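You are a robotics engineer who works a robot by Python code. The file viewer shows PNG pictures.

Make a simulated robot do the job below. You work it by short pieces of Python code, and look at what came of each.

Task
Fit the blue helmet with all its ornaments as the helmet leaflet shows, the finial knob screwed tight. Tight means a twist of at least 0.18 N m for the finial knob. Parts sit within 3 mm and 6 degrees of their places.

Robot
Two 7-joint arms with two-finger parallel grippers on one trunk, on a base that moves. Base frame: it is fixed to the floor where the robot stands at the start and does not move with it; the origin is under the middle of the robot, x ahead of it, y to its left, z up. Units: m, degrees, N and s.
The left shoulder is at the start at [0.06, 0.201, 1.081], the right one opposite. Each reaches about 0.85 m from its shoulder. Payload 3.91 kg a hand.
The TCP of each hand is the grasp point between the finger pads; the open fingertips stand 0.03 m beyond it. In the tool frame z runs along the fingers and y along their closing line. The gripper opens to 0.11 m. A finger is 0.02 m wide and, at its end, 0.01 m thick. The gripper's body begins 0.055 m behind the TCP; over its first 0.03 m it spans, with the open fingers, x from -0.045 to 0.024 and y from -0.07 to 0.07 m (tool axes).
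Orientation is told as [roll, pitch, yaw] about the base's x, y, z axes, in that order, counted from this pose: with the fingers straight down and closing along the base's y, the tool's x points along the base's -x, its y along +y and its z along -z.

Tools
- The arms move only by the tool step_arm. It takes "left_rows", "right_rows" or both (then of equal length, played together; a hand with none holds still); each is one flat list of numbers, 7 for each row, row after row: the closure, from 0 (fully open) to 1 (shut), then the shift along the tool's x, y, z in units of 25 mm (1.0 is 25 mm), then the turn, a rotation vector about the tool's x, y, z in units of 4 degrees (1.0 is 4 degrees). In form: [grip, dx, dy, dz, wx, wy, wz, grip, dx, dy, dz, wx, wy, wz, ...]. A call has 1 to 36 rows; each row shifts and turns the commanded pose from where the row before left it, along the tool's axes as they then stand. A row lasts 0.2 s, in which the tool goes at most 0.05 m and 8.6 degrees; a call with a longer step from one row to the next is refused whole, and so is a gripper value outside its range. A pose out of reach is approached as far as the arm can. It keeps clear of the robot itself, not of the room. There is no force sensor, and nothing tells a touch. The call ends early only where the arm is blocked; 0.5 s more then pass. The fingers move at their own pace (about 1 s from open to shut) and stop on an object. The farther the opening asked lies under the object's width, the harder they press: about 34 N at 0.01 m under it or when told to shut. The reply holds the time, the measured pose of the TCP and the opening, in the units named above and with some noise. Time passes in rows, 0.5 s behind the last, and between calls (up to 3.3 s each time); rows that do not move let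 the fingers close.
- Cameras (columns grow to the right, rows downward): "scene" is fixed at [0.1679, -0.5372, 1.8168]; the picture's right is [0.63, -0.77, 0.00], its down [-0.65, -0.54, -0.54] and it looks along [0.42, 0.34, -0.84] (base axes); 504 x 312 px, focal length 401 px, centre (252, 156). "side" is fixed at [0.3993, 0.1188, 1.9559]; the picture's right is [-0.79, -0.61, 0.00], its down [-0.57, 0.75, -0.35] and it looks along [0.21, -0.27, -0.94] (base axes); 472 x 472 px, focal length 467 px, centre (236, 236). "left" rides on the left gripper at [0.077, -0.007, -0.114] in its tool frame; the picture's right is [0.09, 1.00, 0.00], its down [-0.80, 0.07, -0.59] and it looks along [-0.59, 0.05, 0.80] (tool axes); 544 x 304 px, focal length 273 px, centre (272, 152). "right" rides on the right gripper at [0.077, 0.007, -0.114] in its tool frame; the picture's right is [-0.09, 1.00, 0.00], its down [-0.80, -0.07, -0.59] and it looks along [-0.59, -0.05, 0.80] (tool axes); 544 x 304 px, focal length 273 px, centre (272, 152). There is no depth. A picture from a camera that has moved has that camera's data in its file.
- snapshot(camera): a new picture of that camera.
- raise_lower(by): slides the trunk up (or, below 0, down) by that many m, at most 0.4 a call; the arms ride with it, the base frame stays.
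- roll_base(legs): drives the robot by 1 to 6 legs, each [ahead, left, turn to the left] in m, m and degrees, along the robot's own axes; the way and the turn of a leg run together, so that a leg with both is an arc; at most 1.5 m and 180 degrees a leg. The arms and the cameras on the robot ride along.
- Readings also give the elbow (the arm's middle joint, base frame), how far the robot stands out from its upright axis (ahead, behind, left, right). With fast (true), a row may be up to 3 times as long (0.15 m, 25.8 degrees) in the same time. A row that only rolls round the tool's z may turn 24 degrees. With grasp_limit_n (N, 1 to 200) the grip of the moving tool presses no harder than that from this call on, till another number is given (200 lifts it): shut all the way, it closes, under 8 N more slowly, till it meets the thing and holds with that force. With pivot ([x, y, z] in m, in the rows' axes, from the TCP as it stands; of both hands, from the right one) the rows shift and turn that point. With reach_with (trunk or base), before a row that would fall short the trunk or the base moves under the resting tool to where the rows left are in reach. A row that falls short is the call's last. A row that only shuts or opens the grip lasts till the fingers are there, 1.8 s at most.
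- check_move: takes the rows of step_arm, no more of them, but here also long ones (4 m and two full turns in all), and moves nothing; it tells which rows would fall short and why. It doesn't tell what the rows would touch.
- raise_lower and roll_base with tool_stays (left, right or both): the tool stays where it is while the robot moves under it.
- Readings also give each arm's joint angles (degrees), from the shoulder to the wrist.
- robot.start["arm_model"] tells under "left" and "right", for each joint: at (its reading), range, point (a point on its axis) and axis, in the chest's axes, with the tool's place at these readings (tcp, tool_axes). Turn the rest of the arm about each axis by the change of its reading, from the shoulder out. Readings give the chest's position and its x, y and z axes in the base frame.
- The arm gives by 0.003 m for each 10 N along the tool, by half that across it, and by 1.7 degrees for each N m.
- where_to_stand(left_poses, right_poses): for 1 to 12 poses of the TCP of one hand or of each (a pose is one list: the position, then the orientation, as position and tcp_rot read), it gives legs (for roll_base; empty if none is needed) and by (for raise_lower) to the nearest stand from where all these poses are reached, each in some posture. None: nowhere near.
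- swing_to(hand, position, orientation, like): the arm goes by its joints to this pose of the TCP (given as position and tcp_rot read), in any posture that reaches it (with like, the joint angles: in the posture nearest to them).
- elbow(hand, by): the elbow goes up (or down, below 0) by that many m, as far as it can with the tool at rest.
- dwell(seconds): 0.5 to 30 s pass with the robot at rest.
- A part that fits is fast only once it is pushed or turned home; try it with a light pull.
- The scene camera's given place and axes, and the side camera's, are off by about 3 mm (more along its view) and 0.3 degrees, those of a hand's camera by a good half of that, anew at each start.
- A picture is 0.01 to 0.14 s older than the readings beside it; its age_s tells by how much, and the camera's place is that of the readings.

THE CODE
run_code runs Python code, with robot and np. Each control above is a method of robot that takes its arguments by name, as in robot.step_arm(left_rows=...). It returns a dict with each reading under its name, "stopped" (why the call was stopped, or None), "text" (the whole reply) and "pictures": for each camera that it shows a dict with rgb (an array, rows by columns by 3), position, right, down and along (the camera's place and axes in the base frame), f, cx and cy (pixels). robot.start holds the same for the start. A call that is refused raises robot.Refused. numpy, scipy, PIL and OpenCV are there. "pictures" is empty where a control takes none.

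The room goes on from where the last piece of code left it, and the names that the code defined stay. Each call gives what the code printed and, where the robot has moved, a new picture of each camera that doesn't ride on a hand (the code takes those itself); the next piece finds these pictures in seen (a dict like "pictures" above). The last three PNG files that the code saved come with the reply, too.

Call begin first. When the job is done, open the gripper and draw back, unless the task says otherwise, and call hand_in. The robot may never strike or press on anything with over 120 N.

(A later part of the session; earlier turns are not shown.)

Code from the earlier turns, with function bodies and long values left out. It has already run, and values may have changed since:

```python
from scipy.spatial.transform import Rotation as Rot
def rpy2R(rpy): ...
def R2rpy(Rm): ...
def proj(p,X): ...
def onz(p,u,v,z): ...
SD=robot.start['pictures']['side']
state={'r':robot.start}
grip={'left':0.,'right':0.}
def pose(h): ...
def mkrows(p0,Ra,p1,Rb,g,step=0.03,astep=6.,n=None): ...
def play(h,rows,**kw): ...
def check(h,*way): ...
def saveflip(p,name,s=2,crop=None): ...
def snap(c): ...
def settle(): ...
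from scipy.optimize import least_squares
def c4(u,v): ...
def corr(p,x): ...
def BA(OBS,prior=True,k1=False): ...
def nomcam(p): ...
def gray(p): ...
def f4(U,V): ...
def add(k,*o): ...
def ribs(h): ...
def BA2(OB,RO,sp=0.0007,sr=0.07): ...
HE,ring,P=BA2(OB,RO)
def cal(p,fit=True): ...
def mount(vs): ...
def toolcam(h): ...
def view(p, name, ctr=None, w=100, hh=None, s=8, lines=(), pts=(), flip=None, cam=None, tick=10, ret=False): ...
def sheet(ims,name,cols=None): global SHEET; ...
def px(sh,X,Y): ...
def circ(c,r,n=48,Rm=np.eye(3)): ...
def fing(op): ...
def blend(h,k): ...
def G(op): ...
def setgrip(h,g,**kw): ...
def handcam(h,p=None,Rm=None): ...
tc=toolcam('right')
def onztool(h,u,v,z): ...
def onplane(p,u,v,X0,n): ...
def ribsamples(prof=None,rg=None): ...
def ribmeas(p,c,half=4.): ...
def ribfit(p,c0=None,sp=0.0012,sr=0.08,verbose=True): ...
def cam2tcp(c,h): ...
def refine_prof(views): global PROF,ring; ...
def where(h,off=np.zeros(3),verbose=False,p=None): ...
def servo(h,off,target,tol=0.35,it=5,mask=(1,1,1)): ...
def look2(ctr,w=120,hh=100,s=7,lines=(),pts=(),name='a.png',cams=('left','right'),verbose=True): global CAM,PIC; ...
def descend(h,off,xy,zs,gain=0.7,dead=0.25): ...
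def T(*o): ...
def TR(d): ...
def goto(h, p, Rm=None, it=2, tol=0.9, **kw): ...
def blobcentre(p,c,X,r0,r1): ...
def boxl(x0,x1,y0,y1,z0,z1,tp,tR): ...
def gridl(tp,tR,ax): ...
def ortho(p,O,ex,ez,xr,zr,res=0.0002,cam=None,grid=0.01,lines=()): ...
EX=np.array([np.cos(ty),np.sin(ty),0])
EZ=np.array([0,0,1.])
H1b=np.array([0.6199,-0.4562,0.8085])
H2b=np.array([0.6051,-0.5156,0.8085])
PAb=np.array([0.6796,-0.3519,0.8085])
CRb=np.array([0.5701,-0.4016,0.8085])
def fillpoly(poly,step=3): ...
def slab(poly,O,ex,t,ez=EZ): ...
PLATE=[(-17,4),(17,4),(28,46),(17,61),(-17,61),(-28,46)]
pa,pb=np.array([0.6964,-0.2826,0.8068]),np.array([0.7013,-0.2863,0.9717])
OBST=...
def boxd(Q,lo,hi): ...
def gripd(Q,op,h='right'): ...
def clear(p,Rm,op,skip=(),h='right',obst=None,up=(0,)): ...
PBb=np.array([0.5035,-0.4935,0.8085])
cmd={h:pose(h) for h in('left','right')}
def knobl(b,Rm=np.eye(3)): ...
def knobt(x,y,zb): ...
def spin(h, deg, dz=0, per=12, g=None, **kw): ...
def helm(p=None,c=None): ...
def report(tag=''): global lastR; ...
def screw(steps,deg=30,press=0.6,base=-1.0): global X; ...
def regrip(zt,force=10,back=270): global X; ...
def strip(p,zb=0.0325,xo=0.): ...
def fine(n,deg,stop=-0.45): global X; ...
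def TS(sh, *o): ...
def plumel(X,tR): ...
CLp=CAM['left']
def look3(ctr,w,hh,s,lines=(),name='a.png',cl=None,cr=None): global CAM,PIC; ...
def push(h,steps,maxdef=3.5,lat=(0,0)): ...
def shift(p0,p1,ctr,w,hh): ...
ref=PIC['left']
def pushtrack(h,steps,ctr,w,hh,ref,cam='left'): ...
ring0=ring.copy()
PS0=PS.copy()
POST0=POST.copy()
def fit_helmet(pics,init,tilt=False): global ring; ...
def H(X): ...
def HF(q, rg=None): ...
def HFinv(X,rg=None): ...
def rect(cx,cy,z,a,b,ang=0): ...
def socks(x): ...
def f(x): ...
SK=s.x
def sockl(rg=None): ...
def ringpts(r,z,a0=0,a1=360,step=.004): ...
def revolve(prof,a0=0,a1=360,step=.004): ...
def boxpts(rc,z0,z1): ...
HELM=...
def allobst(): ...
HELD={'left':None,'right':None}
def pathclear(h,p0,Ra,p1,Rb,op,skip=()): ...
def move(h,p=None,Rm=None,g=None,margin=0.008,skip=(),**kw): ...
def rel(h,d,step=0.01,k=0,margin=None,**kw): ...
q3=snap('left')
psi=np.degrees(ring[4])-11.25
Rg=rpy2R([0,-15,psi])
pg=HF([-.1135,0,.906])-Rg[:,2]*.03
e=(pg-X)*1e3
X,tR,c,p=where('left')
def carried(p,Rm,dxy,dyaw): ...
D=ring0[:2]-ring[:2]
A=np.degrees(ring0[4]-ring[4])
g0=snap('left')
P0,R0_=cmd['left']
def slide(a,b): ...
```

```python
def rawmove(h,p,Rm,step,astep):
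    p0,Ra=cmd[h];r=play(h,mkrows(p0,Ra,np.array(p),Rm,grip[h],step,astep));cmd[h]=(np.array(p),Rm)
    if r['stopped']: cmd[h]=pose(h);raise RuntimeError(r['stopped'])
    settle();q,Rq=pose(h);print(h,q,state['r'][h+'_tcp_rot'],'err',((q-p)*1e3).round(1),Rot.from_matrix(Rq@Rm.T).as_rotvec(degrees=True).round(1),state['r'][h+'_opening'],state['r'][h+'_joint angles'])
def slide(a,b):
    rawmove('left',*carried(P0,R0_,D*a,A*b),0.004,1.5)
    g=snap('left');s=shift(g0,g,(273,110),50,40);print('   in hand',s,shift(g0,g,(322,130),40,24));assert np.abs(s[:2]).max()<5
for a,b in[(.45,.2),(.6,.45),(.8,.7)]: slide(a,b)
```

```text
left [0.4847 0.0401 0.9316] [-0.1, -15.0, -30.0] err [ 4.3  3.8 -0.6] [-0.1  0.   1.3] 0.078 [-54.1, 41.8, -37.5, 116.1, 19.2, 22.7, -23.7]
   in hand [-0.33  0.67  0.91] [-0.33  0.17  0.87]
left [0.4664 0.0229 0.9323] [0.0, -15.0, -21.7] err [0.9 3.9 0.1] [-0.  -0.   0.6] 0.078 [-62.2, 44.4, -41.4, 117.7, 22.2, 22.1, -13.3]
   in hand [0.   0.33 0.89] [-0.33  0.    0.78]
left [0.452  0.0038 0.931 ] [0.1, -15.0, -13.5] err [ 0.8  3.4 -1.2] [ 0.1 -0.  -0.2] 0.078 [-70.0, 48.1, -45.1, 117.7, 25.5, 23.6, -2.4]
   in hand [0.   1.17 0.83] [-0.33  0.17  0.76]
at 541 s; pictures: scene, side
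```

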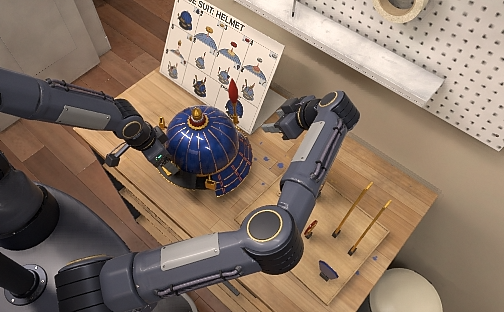

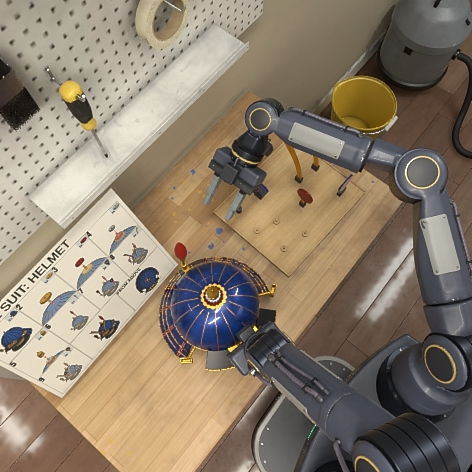

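```python
slide(1.03,1.01)
q,Rq=pose('left');rawmove('left',q,Rq,0.003,1.)
setgrip('left',G(0.10));settle();cmd['left']=pose('left')
ringm=ring.copy();sd=snap('side');sc=snap('scene')
fit_helmet([sd,sc],ring0[[0,1,4]])
move('left',cmd['left'][0]-cmd['left'][1][:,2]*.07,step=0.012,margin=0.003);settle();v1=snap('left')
move('left',[0.46,0.02,1.07],[0,-20,-15]);settle();v2=snap('left')
fit_helmet([sd,sc,v1,v2],ring[[0,1,4]],tilt=True)
sheet([view(SD,None,(190,300),200,200,4),view(snap('side'),None,(190,300),200,200,4)],'a.png')
```

```text
left [ 0.4396 -0.022   0.9321] [0.2, -15.3, -3.2] err [ 1.3  1.4 -0.1] [ 0.2 -0.3 -1. ] 0.078 [-78.2, 53.5, -49.0, 116.0, 29.3, 27.3, 10.9]
   in hand [0.17 1.33 0.8 ] [-0.33  0.67  0.66]
left [ 0.4402 -0.0222  0.9315] [0.1, -15.1, -3.1] err [ 0.6 -0.2 -0.6] [-0.1  0.2  0.1] 0.078 [-78.2, 53.5, -49.0, 115.9, 29.3, 27.4, 10.9]
left opening 0.0999 [0.4401, -0.0216, 0.9331] [0.1, -15.1, -3.1] None
n [47, 10] rms 0.21 centre [ 0.5602 -0.0302] shift mm [ 0.2 -2.8] turn -1.14 tilt [ 0. -0.] dz -0.0
[clear (0.01, 's_hr', 'tip', np.float64(0.0)) ] left [0.4221, -0.0201, 0.9998] [0.1, -15.2, -3.0] err [ 0.6  0.8 -0.8] [-0.1 -0.1  0.1] op 0.0999 J [-89.1, 46.1, -59.2, 115.3, 22.4, 39.1, 16.3] t 547.4
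[clear (0.0499, 'dome', 'tip', np.float64(0.0)) ] left [0.4614, 0.0222, 1.0718] [0.1, -20.1, -15.1] err [1.4 2.2 1.8] [ 0.1 -0.1 -0.1] op 0.0999 J [-88.2, 33.6, -65.9, 112.2, 12.8, 42.1, 2.2] t 549.1
n [44, 10, 70, 135] rms 0.31 centre [ 0.5598 -0.0281] shift mm [-0.2 -0.7] turn -0.96 tilt [-0.14 -0.44] dz -0.2
at 550 s; pictures: scene, side, a.png
```

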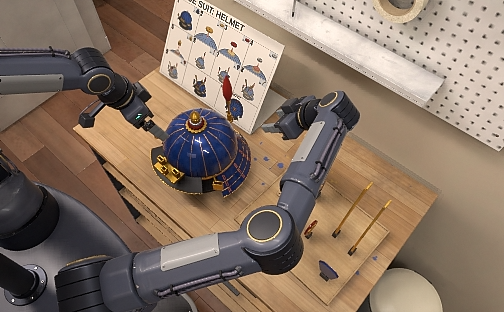

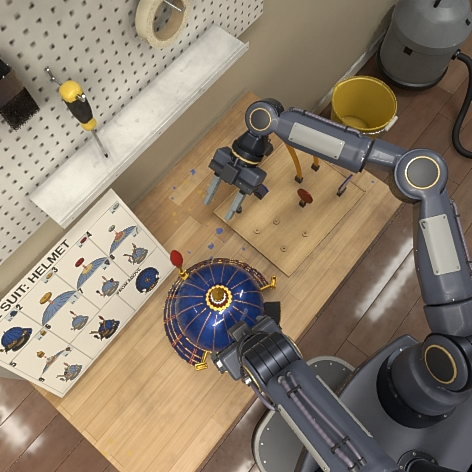

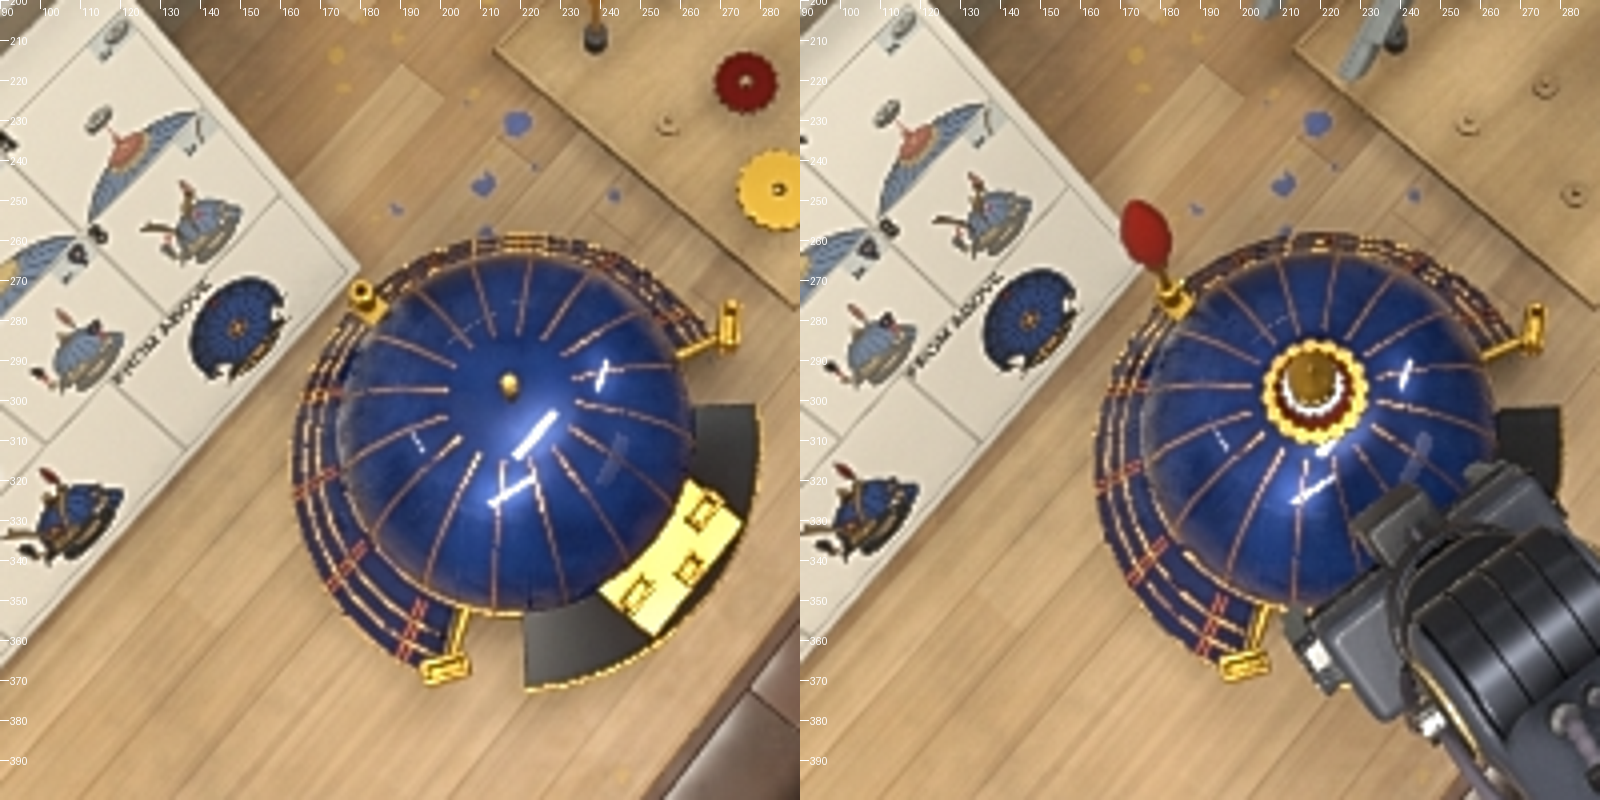

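```python
move('left',[0.52,0.14,1.08],[0,-25,-70],g=0);settle();v3=snap('left')
move('left',[0.66,0.12,0.99],[0,-45,-90]);settle();v4=snap('left')
move('right',[0.67,-0.16,0.965],[0,-45,90]);settle();v5=snap('right')
fit_helmet([v1,v2,v3,v4,v5],ring[[0,1,4]],tilt=True);fit_helmet([v1,v2,v3,v4,v5],ring[[0,1,4]])
PS=H(PS0);POST=H(POST0);c4_,c5_=ribfit(v4),ribfit(v5)
sheet([ortho(v5,PS,[1,0,0],EZ,(-.03,.03),(-.05,.09),.00015,cam=c5_,grid=.005),ortho(v4,PS,[-1,0,0],EZ,(-.03,.03),(-.05,.09),.00015,cam=c4_,grid=.005),ortho(v2,PS,[0,-1,0],EZ,(-.03,.03),(.02,.16),.00015,cam=ribfit(v2),grid=.005)],'a.png')
```

```text
[clear (0.0799, 'dome', 'tip', np.float64(0.0)) ] left [0.5186, 0.1397, 1.0777] [-0.1, -25.2, -70.1] err [-1.4 -0.3 -2.3] [-0.2  0.  -0.1] op 0.1099 J [-38.9, 19.7, -40.5, 101.6, 19.8, 56.1, -80.5] t 552.2
[clear (0.0459, 'dome', 'tip', np.float64(1.0)) ] left [0.659, 0.1198, 0.9897] [-0.1, -45.2, -89.9] err [-1.  -0.2 -0.3] [-0.2  0.1  0. ] op 0.1099 J [-7.5, 52.0, -22.9, 67.1, 45.0, 73.5, -115.0] t 554.4
[clear (0.037, 'dome', 'tip', np.float64(1.0)) ] right [0.6703, -0.1574, 0.9658] [0.0, -45.2, 90.1] err [0.3 2.6 0.8] [0.2 0.  0.1] op 0.0503 J [33.9, 66.8, 59.3, 61.8, -28.8, 71.0, -80.4] t 556.0
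n [69, 135, 128, 66, 17] rms 0.4 centre [ 0.5591 -0.0289] shift mm [-0.9 -1.5] turn -0.99 tilt [-0.19 -0.19] dz -0.0
n [69, 132, 131, 68, 20] rms 0.43 centre [ 0.5591 -0.0289] shift mm [-1.  -1.5] turn -0.98 tilt [-0. -0.] dz -0.0
left ribs 71 rms 0.2 shift mm [-1.2  1.4 -0.5] rot [ 0.05 -0.02 -0.03]
right ribs 45 rms 0.2 shift mm [ 1.4  1.2 -0.7] rot [ 0.   -0.02 -0.02]
left ribs 134 rms 0.1 shift mm [-0.  -1.5  1.2] rot [ 0.04 -0.01  0.02]
at 556 s; pictures: scene, side, a.png
```

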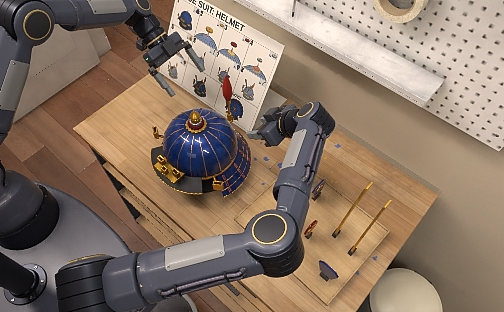

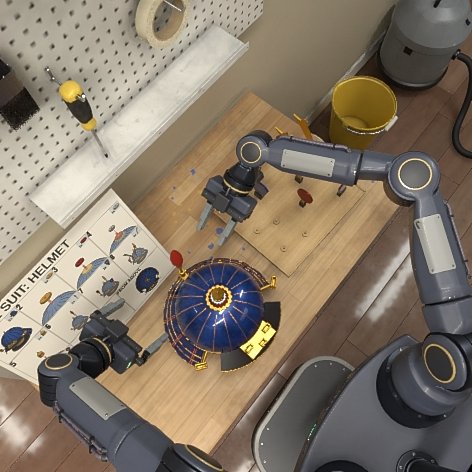

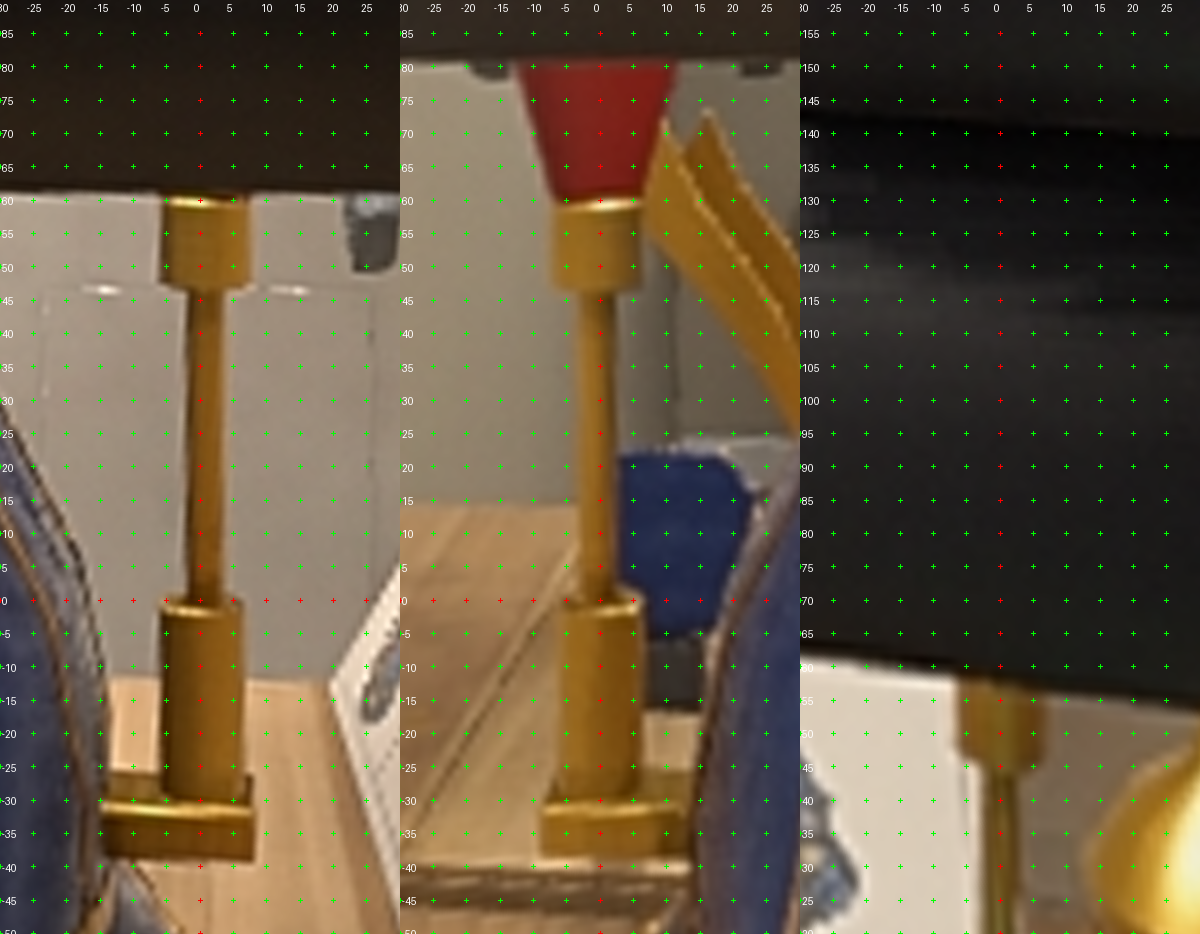

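```python
def near(c,X,r):
    d=c['position']-X;d[2]=0;d/=np.linalg.norm(d);return X+d*r,np.cross(EZ,d)
ims=[]
for p,c,X in[(ref,CLp,PS0),(v4,c4_,PS),(v5,c5_,PS)]:
    O,ex=near(c,X,.0065);ims.append(ortho(p,O,ex,EZ,(-.015,.015),(-.04,.07),.00012,cam=c,grid=.005))
sheet(ims,'a.png')
```

```text
at 556 s; pictures: a.png
```

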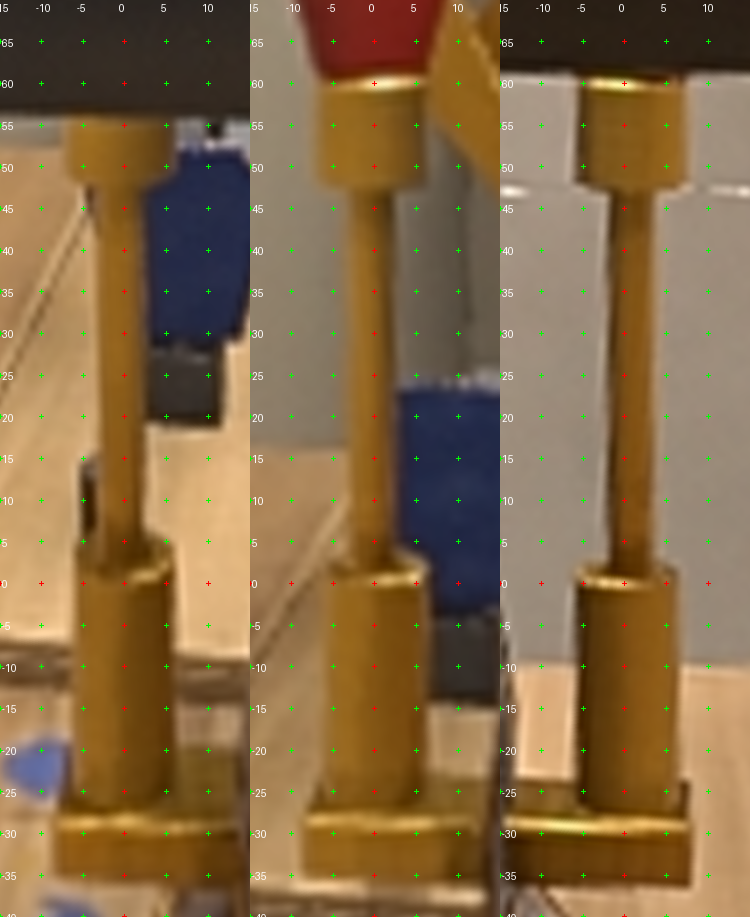

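```python
OBST['leaflet']=OBST['leaflet']+[0.004,0,0]
SL,SR=HF(socks(SK)['sl'][:4].mean(0)),HF(socks(SK)['sr'][:4].mean(0));print(SL,SR)
move('left',[0.58,0.20,1.03],[0,-35,-70]);move('left',[0.45,0.17,0.98],[0,-25,-38]);settle();w1=snap('left')
move('left',[0.42,0.17,0.925],[0,-42,-38]);settle();w2=snap('left')
move('right',[0.62,-0.22,1.03],[0,-20,80]);move('right',[SR[0]+.005,SR[1]-.015,0.97],[0,0,100],g=G(.06));settle();w3=snap('right')
move('right',[SR[0]-.01,SR[1]-.015,0.975],[0,0,25]);settle();w4=snap('right')
move('right',[SR[0],SR[1],0.985],[0,0,-59.5]);settle();w5=snap('right')
WC={id(p):ribfit(p) for p in(w1,w2,w3,w4,w5)}
sh=sheet([view(p,None,X-[0,0,.005],56,50,9,lines=sockl(),cam=WC[id(p)]) for p,X in[(w1,SL),(w2,SL),(w3,SR),(w4,SR),(w5,SR)]],'a.png',3)
```

```text
[0.5112 0.0997 0.9019] [ 0.4958 -0.1506  0.9019]
[clear (0.0465, 'dome', 'tip', np.float64(0.0)) ] left [0.5771, 0.1996, 1.0285] [0.4, -35.0, -70.3] err [-2.9 -0.4 -1.5] [ 0.1 -0.3 -0.1] op 0.1099 J [-16.7, 29.8, -35.1, 94.2, 38.7, 58.0, -106.1] t 558.1
[clear (0.0853, 's_sl', 'tip', np.float64(0.79)) ] left [0.4479, 0.1708, 0.9784] [0.1, -25.2, -37.9] err [-2.1  0.8 -1.6] [-0.1 -0.2  0.1] op 0.1099 J [-47.5, 16.2, -51.5, 130.9, 26.6, 20.6, -65.4] t 559.8
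[clear (0.067, 'visor', 'tip', np.float64(1.0)) ] left [0.4194, 0.1686, 0.9272] [-0.1, -41.9, -38.0] err [-0.6 -1.4  2.2] [ 0.   0.1 -0.1] op 0.1099 J [44.4, 23.1, 33.0, 145.3, -15.9, -14.4, -44.2] t 562.9
[clear (0.0363, 'dome', 'tip', np.float64(0.0)) ] right [0.6208, -0.2201, 1.0277] [0.0, -20.0, 79.9] err [ 0.8 -0.1 -2.3] [ 0.   0.  -0.1] op 0.0503 J [32.6, 44.6, 51.0, 75.5, -35.8, 72.3, -61.8] t 564.9
[clear (0.0268, 'dome', 'tip', np.float64(1.0)) ] right [0.5014, -0.1644, 0.9683] [-0.1, 0.0, 99.9] err [ 0.6  1.2 -1.7] [ 0.  -0.1 -0.1] op 0.06 J [24.2, 37.1, 46.4, 106.0, -51.2, 65.4, -52.6] t 566.4
[clear (0.0261, 'dome', 'tip', np.float64(0.0)) ] right [0.4873, -0.1657, 0.9757] [-0.1, 0.2, 25.3] err [ 1.5 -0.1  0.7] [-0.2  0.1  0.3] op 0.06 J [14.7, 30.1, 32.7, 108.4, -42.0, 59.6, 16.2] t 570.6
[clear (0.0119, 'dome', 'tip', np.float64(0.89)) ] right [0.4968, -0.1511, 0.9851] [0.3, 0.1, -59.5] err [ 1.  -0.5  0.1] [ 0.2 -0.2 -0. ] op 0.06 J [1.1, 28.3, 17.9, 105.7, -33.3, 57.3, 95.4] t 574.4
left ribs 18 rms 0.11 shift mm [-0.4 -0.3  0.3] rot [-0.   -0.02  0.  ]
left ribs 10 rms 0.17 shift mm [-0.6 -0.5  0.1] rot [ 0.   -0.01  0.  ]
right ribs 10 rms 0.17 shift mm [-0.4  0.1 -0.1] rot [-0.    0.01 -0.  ]
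right ribs 25 rms 0.28 shift mm [-0.9  1.1  1.1] rot [-0.    0.03  0.  ]
right ribs 40 rms 0.09 shift mm [ 0.4  1.8 -2.3] rot [ 0.06 -0.02  0.01]
at 575 s; pictures: scene, side, a.png
```

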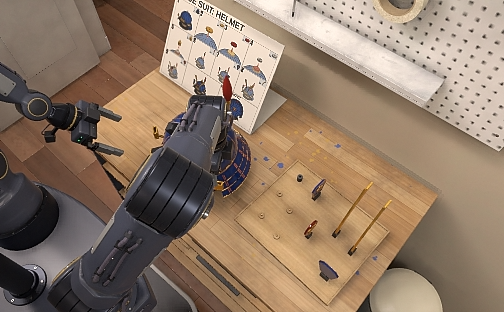

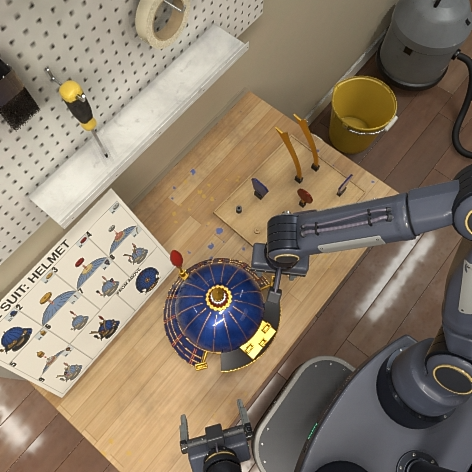

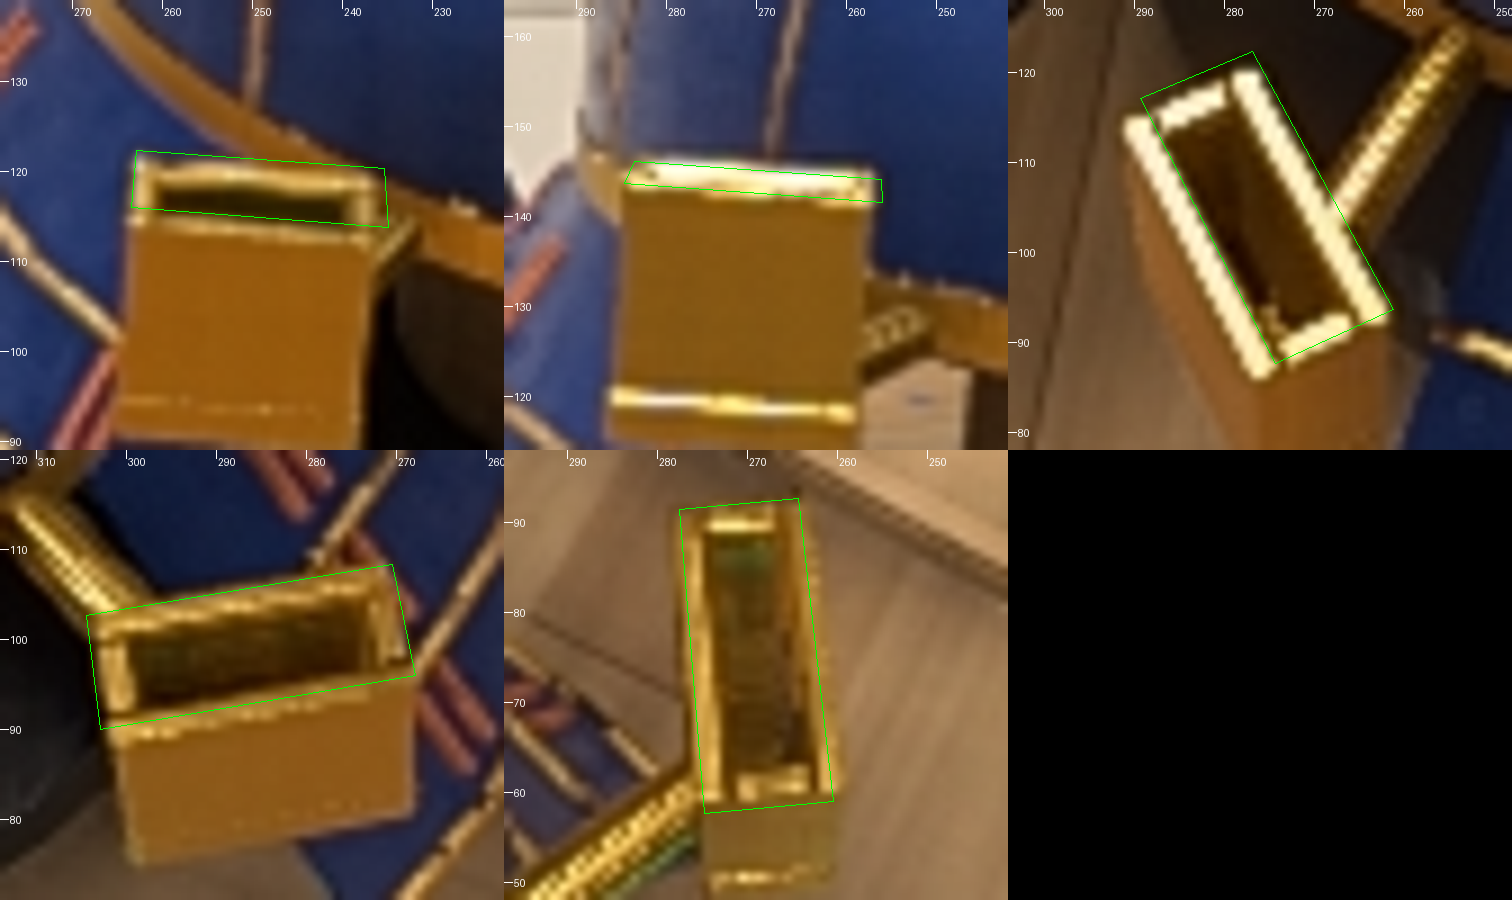

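```python
def fitrect(obs,x0,a,b,fixz=None,sp=.0005):
    # obs: (camera, 4 pixel corners); x0: cx,cy,z,ang (base frame)
    def f(x):
        Rr=rect(x[0],x[1],x[2],x[4],x[5],x[3])[:4];o=[[(x[4]-a)/.0003,(x[5]-b)/.0003,(x[2]-x0[2])/(fixz or .003)]]
        for i,(c,q) in enumerate(obs):
            d=x[6+3*i:9+3*i];pr=proj(c,Rr+d);q=np.array(q)
            o+=[(pr[np.argmin(np.linalg.norm(pr[None]-pr.mean(0)-(q-q.mean(0))[:,None],axis=2),1)]-q).ravel()/.4,d/sp]
        return np.concatenate(o)
    s=least_squares(f,np.r_[x0,a,b,np.zeros(3*len(obs))],x_scale=1e-3);print(s.x[:3],np.degrees(s.x[3]).round(1),s.x[4:6]*2e3,'rms',np.sqrt(np.mean(s.fun**2)).round(2));return s.x[:6]
psi=np.degrees(ring[4])-11.25
O=lambda p,l:(WC[id(p)],[px(sh,*uv) for uv in l])
RS=fitrect([O(w3,[(1122,121),(1256,67),(1393,316),(1255,382)]),O(w4,[(89,622),(393,569),(414,677),(103,742)]),O(w5,[(682,512),(803,503),(838,803),(702,812)])],[*SR,np.radians(psi+34.1)],.0051,.013)
LS=fitrect([O(w1,[(134,160),(378,175),(381,240),(128,222)]),O(w2,[(632,160),(873,175),(874,207),(622,192)])],[*SL[:2],RS[2],np.radians(psi-34.1)],.0051,.013,fixz=.0004)
print(psi,HFinv(RS[:3]),HFinv(LS[:3]))
move('right',[SR[0],SR[1]-.04,1.0],[0,0,-45],g=G(.03));move('right',[0.60,-0.33,1.0],[0,0,-5.2])
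for yaw in(-5.2,):print(clear(PAb+[0,0,.055],[0,0,yaw],.03,skip=('plateA',),up=np.arange(0,.14,.02)))
goto('right',[PAb[0],PAb[1],0.93],[0,0,-5.2]);settle();a=snap('right')
def partl(poly,O,ex,t=0.):
    n=np.cross(EZ,ex);q=np.array(poly+poly[:1])/1e3;return [O+q[:,:1]*ex+q[:,1:]*EZ+n*s for s in((-t/2,t/2) if t else (0,))]
sh=sheet([view(a,None,(272,85),90,110,8,lines=partl(PLATE,PAb,EX,.004))],'a.png')
```

```text
[ 0.4955 -0.151   0.9009] 30.8 [11.0504 25.6322] rms 0.96
[0.5112 0.1003 0.9011] -37.0 [10.9072 25.4736] rms 0.65
-3.5096636669990167 [-0.0559 -0.1258  0.9009] [-0.0557  0.126   0.9011]
[clear (0.0128, 'dome', 'tip', np.float64(0.0)) ] right [0.4968, -0.1889, 1.0015] [-0.1, -0.2, -44.8] err [1.  1.7 1.5] [-0.2 -0.1  0.2] op 0.0334 J [7.4, 24.8, 20.1, 105.1, -33.0, 60.1, 74.9] t 576.0
[clear (0.0603, 'dome', 'tip', np.float64(0.0)) ] right [0.5982, -0.3325, 1.0011] [0.0, 0.0, -5.4] err [-1.8 -2.5  1.1] [ 0.   0.  -0.2] op 0.0301 J [24.8, 36.7, 25.1, 76.7, -36.9, 71.5, 13.5] t 578.0
(0.0498, 'horn1', 'body', np.float64(0.04))
[clear (0.033, 'plateA', 'tip', np.float64(1.0)) ] right [0.683, -0.3548, 0.9279] [-0.1, -0.1, -5.4] err [ 3.4 -2.9 -2.1] [-0.1 -0.1 -0.2] op 0.0301 J [21.5, 56.2, 21.6, 52.5, -39.4, 73.7, 7.2] t 579.3
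   -> [0.68, -0.3509, 0.9314] [-0.1, -0.1, -5.4]
at 581 s; pictures: scene, side, a.png
```

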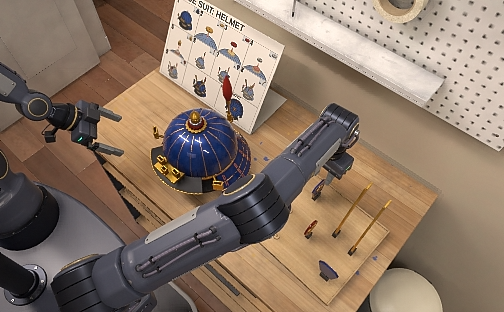

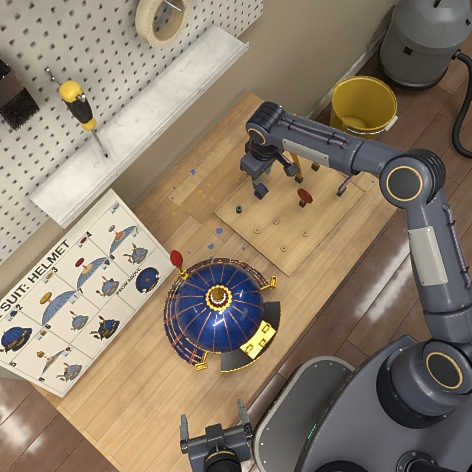

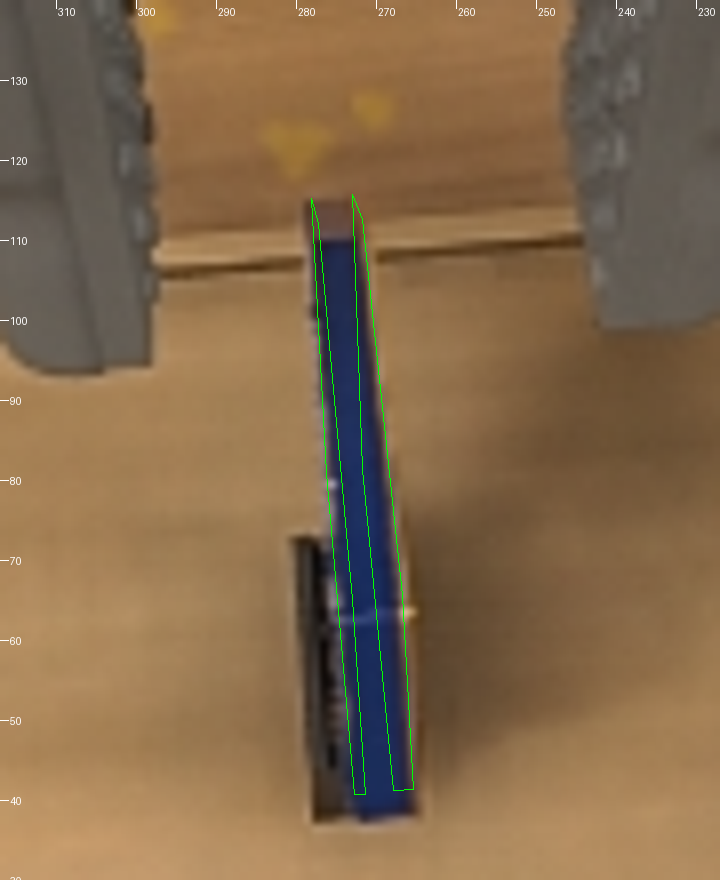

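```python
move('right',[PAb[0]-.0005,PAb[1]+.0005,0.8605],[0,0,-5.2],g=G(.022),step=0.01,skip=('plateA',),k=0.2);settle()
a=snap('right');zh=pose('right')[0][2]-0.8085
def tooll(poly,x,y,z,t=.0045,sx=1):
    q=np.array(poly+poly[:1])/1e3;return [np.c_[x+sx*q[:,0],0*q[:,0]+y+s,z-q[:,1]] for s in(-t/2,t/2)]
sh=sheet([view(a,None,(272,125),90,120,7,lines=tooll(PLATE,0,0.0003,zh)+[rect(0,.0003,zh,.0135,.0055)],cam=tc)],'a.png')
```

```text
[clear (0.0495, 'bench', 'tip', np.float64(1.0)) ] right [0.6782, -0.3501, 0.8608] [-0.1, 0.0, -5.4] err [-0.9  1.3  0.3] [-0.1  0.  -0.2] op 0.0219 J [22.9, 61.0, 19.2, 55.3, -40.4, 65.7, 8.7] t 582.8
at 583 s; pictures: scene, side, a.png
```

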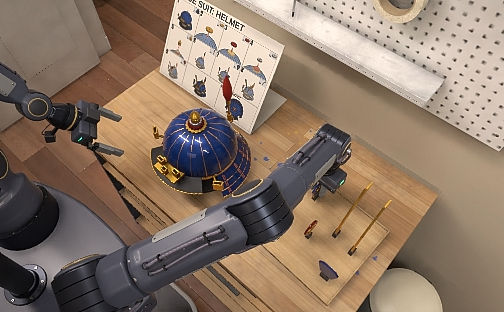

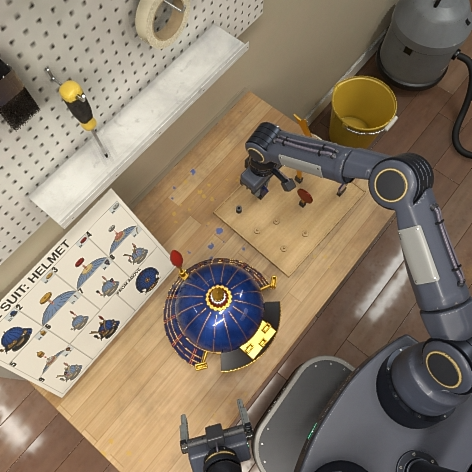

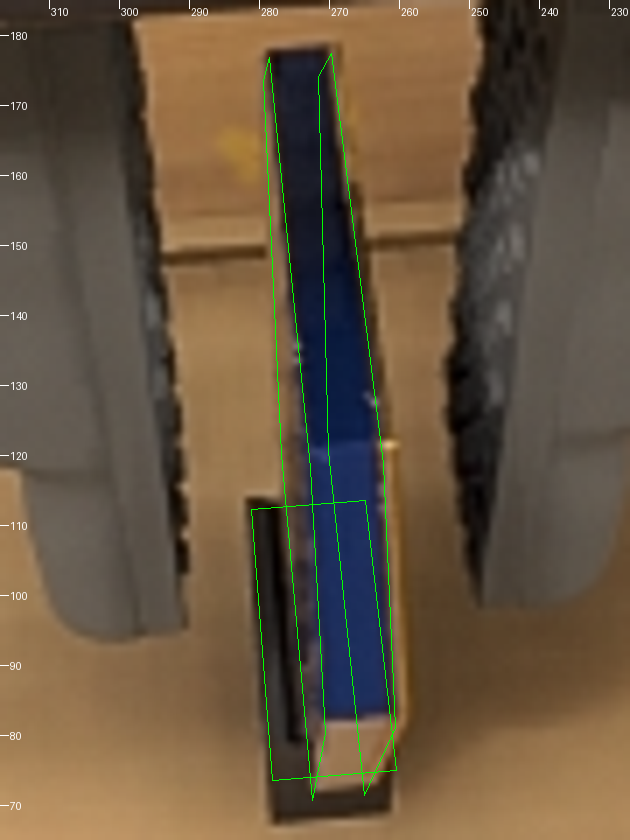

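```python
rel('right',[0,-0.2,0],quiet=True)
setgrip('right',1,grasp_limit_n=200);settle();zh=pose('right')[0][2]-0.8085
rel('right',[0,0,35],step=0.005);settle();a=snap('right')
view(a,'b.png',(272,115),90,140,6,lines=tooll(PLATE,0,0.0003,zh),cam=tc)
PLP=slab(PLATE,np.zeros(3),np.array([1.,0,0]),.005);PLP=np.r_[PLP,slab([(-10,4),(10,4),(10,-21),(-10,-21)],np.zeros(3),np.array([1.,0,0]),.004)]
HELD['right']=PLP*[1,1,-1]+[0,0,zh];plA=OBST.pop('plateA')
OBST['holders']=np.concatenate([boxpts(rect(*b[:2],0,.014,.014),.79,.8085) for b in(PAb,PBb,H1b,H2b,CRb,pa)])
move('right',[0.675,-0.35,1.0],step=0.02)
move('right',[0.50,-0.24,1.03],[0,0,10]);move('right',[0.39,-0.06,1.05],[0,0,40]);move('right',[0.44,0.06,1.04],[0,0,52.5])
```

```text
right opening 0.0041 [0.6773, -0.3506, 0.8606] [-0.1, 0.0, -5.4] None
right [0.6789, -0.3505, 0.896] [-0.1, -0.1, -5.4] err [-0.   0.8  0.4] [-0.1 -0.1 -0.2] op 0.0041 J [22.7, 58.0, 21.5, 55.1, -40.8, 69.7, 8.7] t 586.8
[clear (0.0144, 'holders', 'held', np.float64(0.0)) ] right [0.6738, -0.3495, 0.9996] [-0.1, -0.1, -5.4] err [-1.2  0.5 -0.4] [-0.1 -0.1 -0.2] op 0.0041 J [19.3, 49.7, 22.3, 52.4, -37.4, 80.5, 7.0] t 588.9
[clear (0.0912, 's_sr', 'held', np.float64(1.0)) ] right [0.4995, -0.2418, 1.0304] [0.3, 0.1, 10.2] err [-0.5 -1.8  0.4] [0.3 0.2 0.2] op 0.0041 J [21.7, 21.3, 30.3, 101.6, -33.3, 66.4, 12.3] t 590.8
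[clear (0.0625, 's_hr', 'held', np.float64(0.84)) ] right [0.3893, -0.0612, 1.0507] [0.3, 0.1, 40.2] err [-0.7 -1.2  0.7] [0.2 0.3 0.2] op 0.0041 J [1.3, 21.8, 44.5, 115.0, -32.2, 67.6, 19.9] t 592.9
[clear (0.0522, 's_hl', 'held', np.float64(0.67)) ] right [0.439, 0.0626, 1.0406] [-0.1, -0.1, 52.2] err [-1.   2.6  0.6] [ 0.  -0.1 -0.3] op 0.0041 J [-15.7, 44.3, 42.0, 93.9, -41.9, 74.5, 20.5] t 594.4
at 594 s; pictures: scene, side, b.png
```

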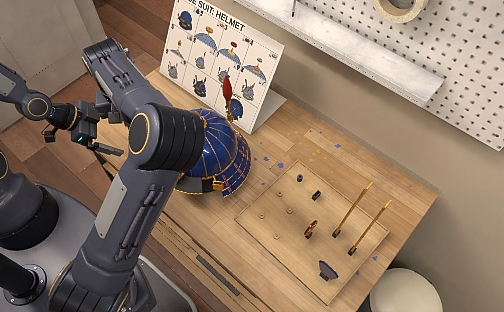

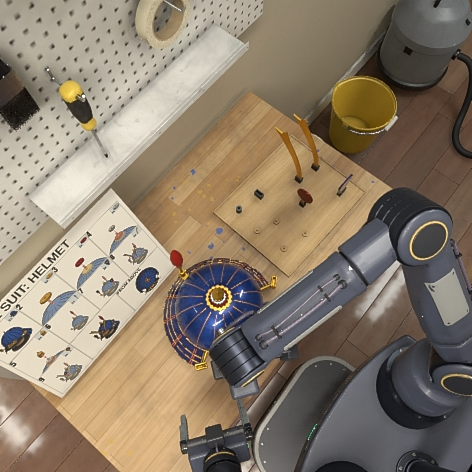

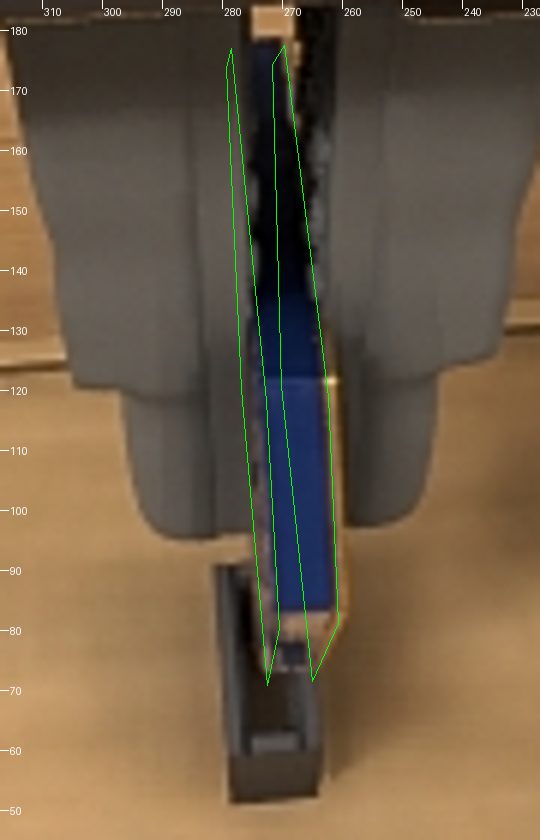

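```python
move('left',[0.425,0.165,0.945],[0,-52,-38])
move('right',[LS[0],LS[1],1.02],[0,0,53]);move('right',[LS[0],LS[1],LS[2]+.006+zh+.021],[0,0,53],step=.01,margin=0.004);settle()
pl=snap('left');pr_=snap('right');cl=ribfit(pl);cr=ribfit(pr_)
tp,tR=cam2tcp(cr,'right');print(tp,pose('right')[0],zh)
ex=tR[:,0]
def rl(S): return [rect(S[0],S[1],S[2],S[4],S[5],S[3])]
sh=sheet([ortho(pl,tp,ex,-tR[:,2],(-.035,.035),(-.11,-.01),.00011,cam=cl,grid=.005),view(pr_,None,LS[:3]+[0,0,.015],50,75,12,lines=rl(LS),cam=cr)],'a.png')
```

```text
[clear (0.0674, 'visor', 'tip', np.float64(0.0)) ] left [0.4251, 0.1664, 0.9456] [0.1, -52.2, -38.1] err [0.1 1.4 0.6] [-0.1 -0.2 -0. ] op 0.1099 J [60.1, 27.0, 45.1, 147.0, -28.4, -20.6, -39.5] t 595.4
[clear (0.0383, 'dome', 'held', np.float64(1.0)) ] right [0.5094, 0.0991, 1.0185] [-0.2, 0.1, 53.3] err [-1.8 -1.2 -1.5] [-0.2 -0.1  0.3] op 0.0041 J [-19.3, 55.8, 37.6, 76.6, -45.3, 77.8, 12.9] t 597.2
[clear (0.0057, 's_sl', 'held', np.float64(1.0)) ] right [0.5119, 0.1014, 0.9814] [-0.2, 0.1, 53.3] err [0.7 1.1 1.2] [-0.2 -0.1  0.3] op 0.0041 J [-18.1, 59.2, 37.0, 78.2, -48.2, 73.9, 14.4] t 598.5
left ribs 34 rms 0.1 shift mm [-1.  -0.4  1.6] rot [-0.02 -0.01 -0.  ]
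right ribs 38 rms 0.13 shift mm [ 1.7  0.6 -0.8] rot [ 0.03  0.02 -0.03]
[0.5129 0.1007 0.9819] [0.5115 0.1014 0.9827] 0.052100000000000035
at 599 s; pictures: scene, side, a.png
```

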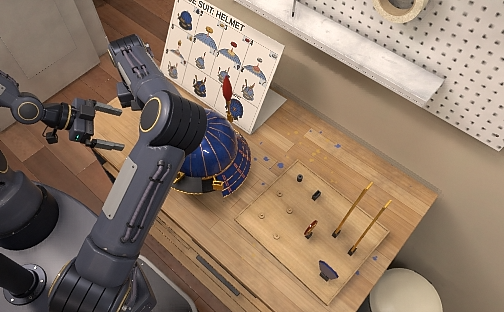

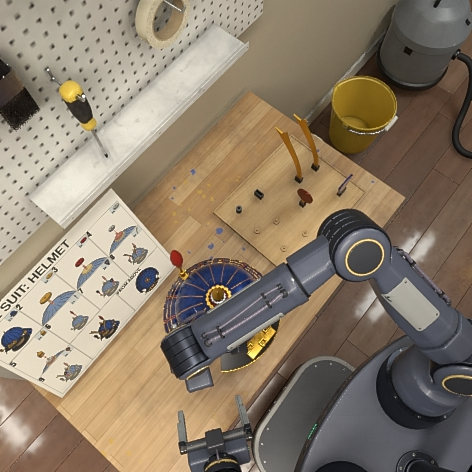

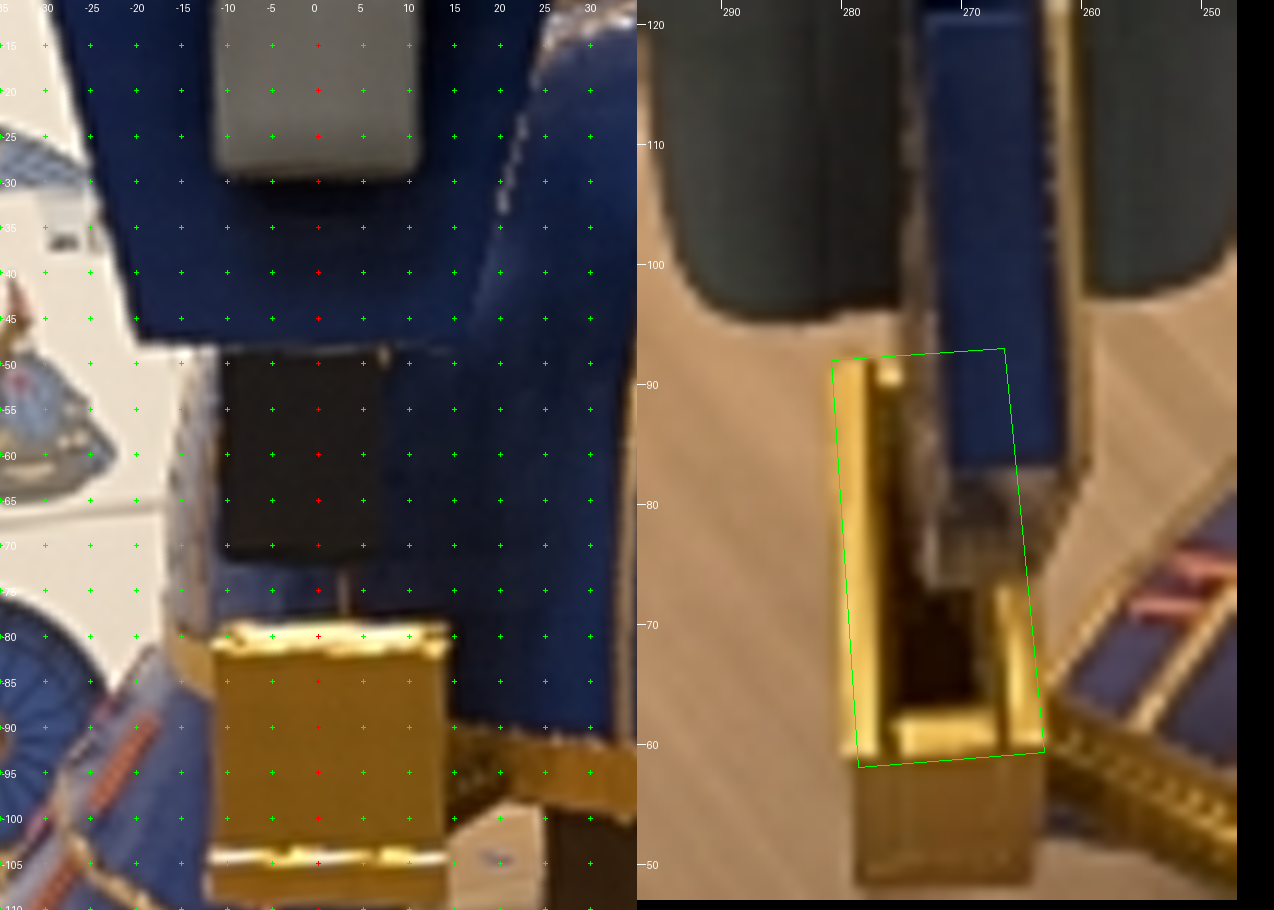

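```python
move('right',[LS[0],LS[1],1.03],[0,0,53],step=.012,margin=0.004)
move('right',[0.40,0.02,1.05],[0,0,40]);move('right',[0.41,-0.14,1.05],[0,0,0]);move('right',[0.45,-0.19,1.04],[0,0,-59.2]);settle();a=snap('right')
def tangl(x,y,z0,z1,w,t):
    return [rect(x,y,z1,w/2,t/2),[[x+w/2,y-t/2,z0],[x+w/2,y-t/2,z1]],[[x+w/2,y+t/2,z0],[x+w/2,y+t/2,z1]]]
sh=sheet([view(a,None,(270,85),40,50,18,cam=tc),view(a,None,(270,85),40,50,18,lines=tangl(-.0017,.0005,.048,.072,.018,.004)+[(l,(255,0,255)) for l in tooll(PLATE,-.0017,.0005,.052,.004)],cam=tc)],'a.png')
```

```text
[clear (0.006, 's_sl', 'held', np.float64(0.0)) ] right [0.5127, 0.1009, 1.0318] [0.3, 0.0, 52.8] err [1.5 0.6 1.8] [ 0.2  0.2 -0.2] op 0.0041 J [-19.5, 55.6, 38.5, 74.4, -44.6, 79.9, 12.4] t 600.4
[clear (0.0421, 'dome', 'held', np.float64(0.11)) ] right [0.4021, 0.0172, 1.0513] [-0.1, 0.0, 40.0] err [ 2.1 -2.8  1.3] [-0.1 -0.1 -0. ] op 0.0041 J [-12.1, 33.6, 42.0, 105.0, -36.2, 71.0, 30.8] t 601.8
[clear (0.0585, 's_c', 'held', np.float64(0.31)) ] right [0.4082, -0.1395, 1.0484] [0.0, 0.1, -0.1] err [-1.8  0.5 -1.6] [ 0.   0.1 -0.1] op 0.0041 J [7.4, 12.7, 33.4, 116.9, -27.7, 64.6, 40.6] t 604.2
[clear (0.0834, 's_sr', 'held', np.float64(1.0)) ] right [0.4483, -0.1903, 1.0414] [-0.1, 0.0, -59.2] err [-1.7 -0.3  1.4] [-0.1  0.1 -0. ] op 0.0041 J [6.1, 14.1, 20.8, 111.3, -27.5, 63.7, 87.5] t 606.7
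at 607 s; pictures: scene, side, a.png
```

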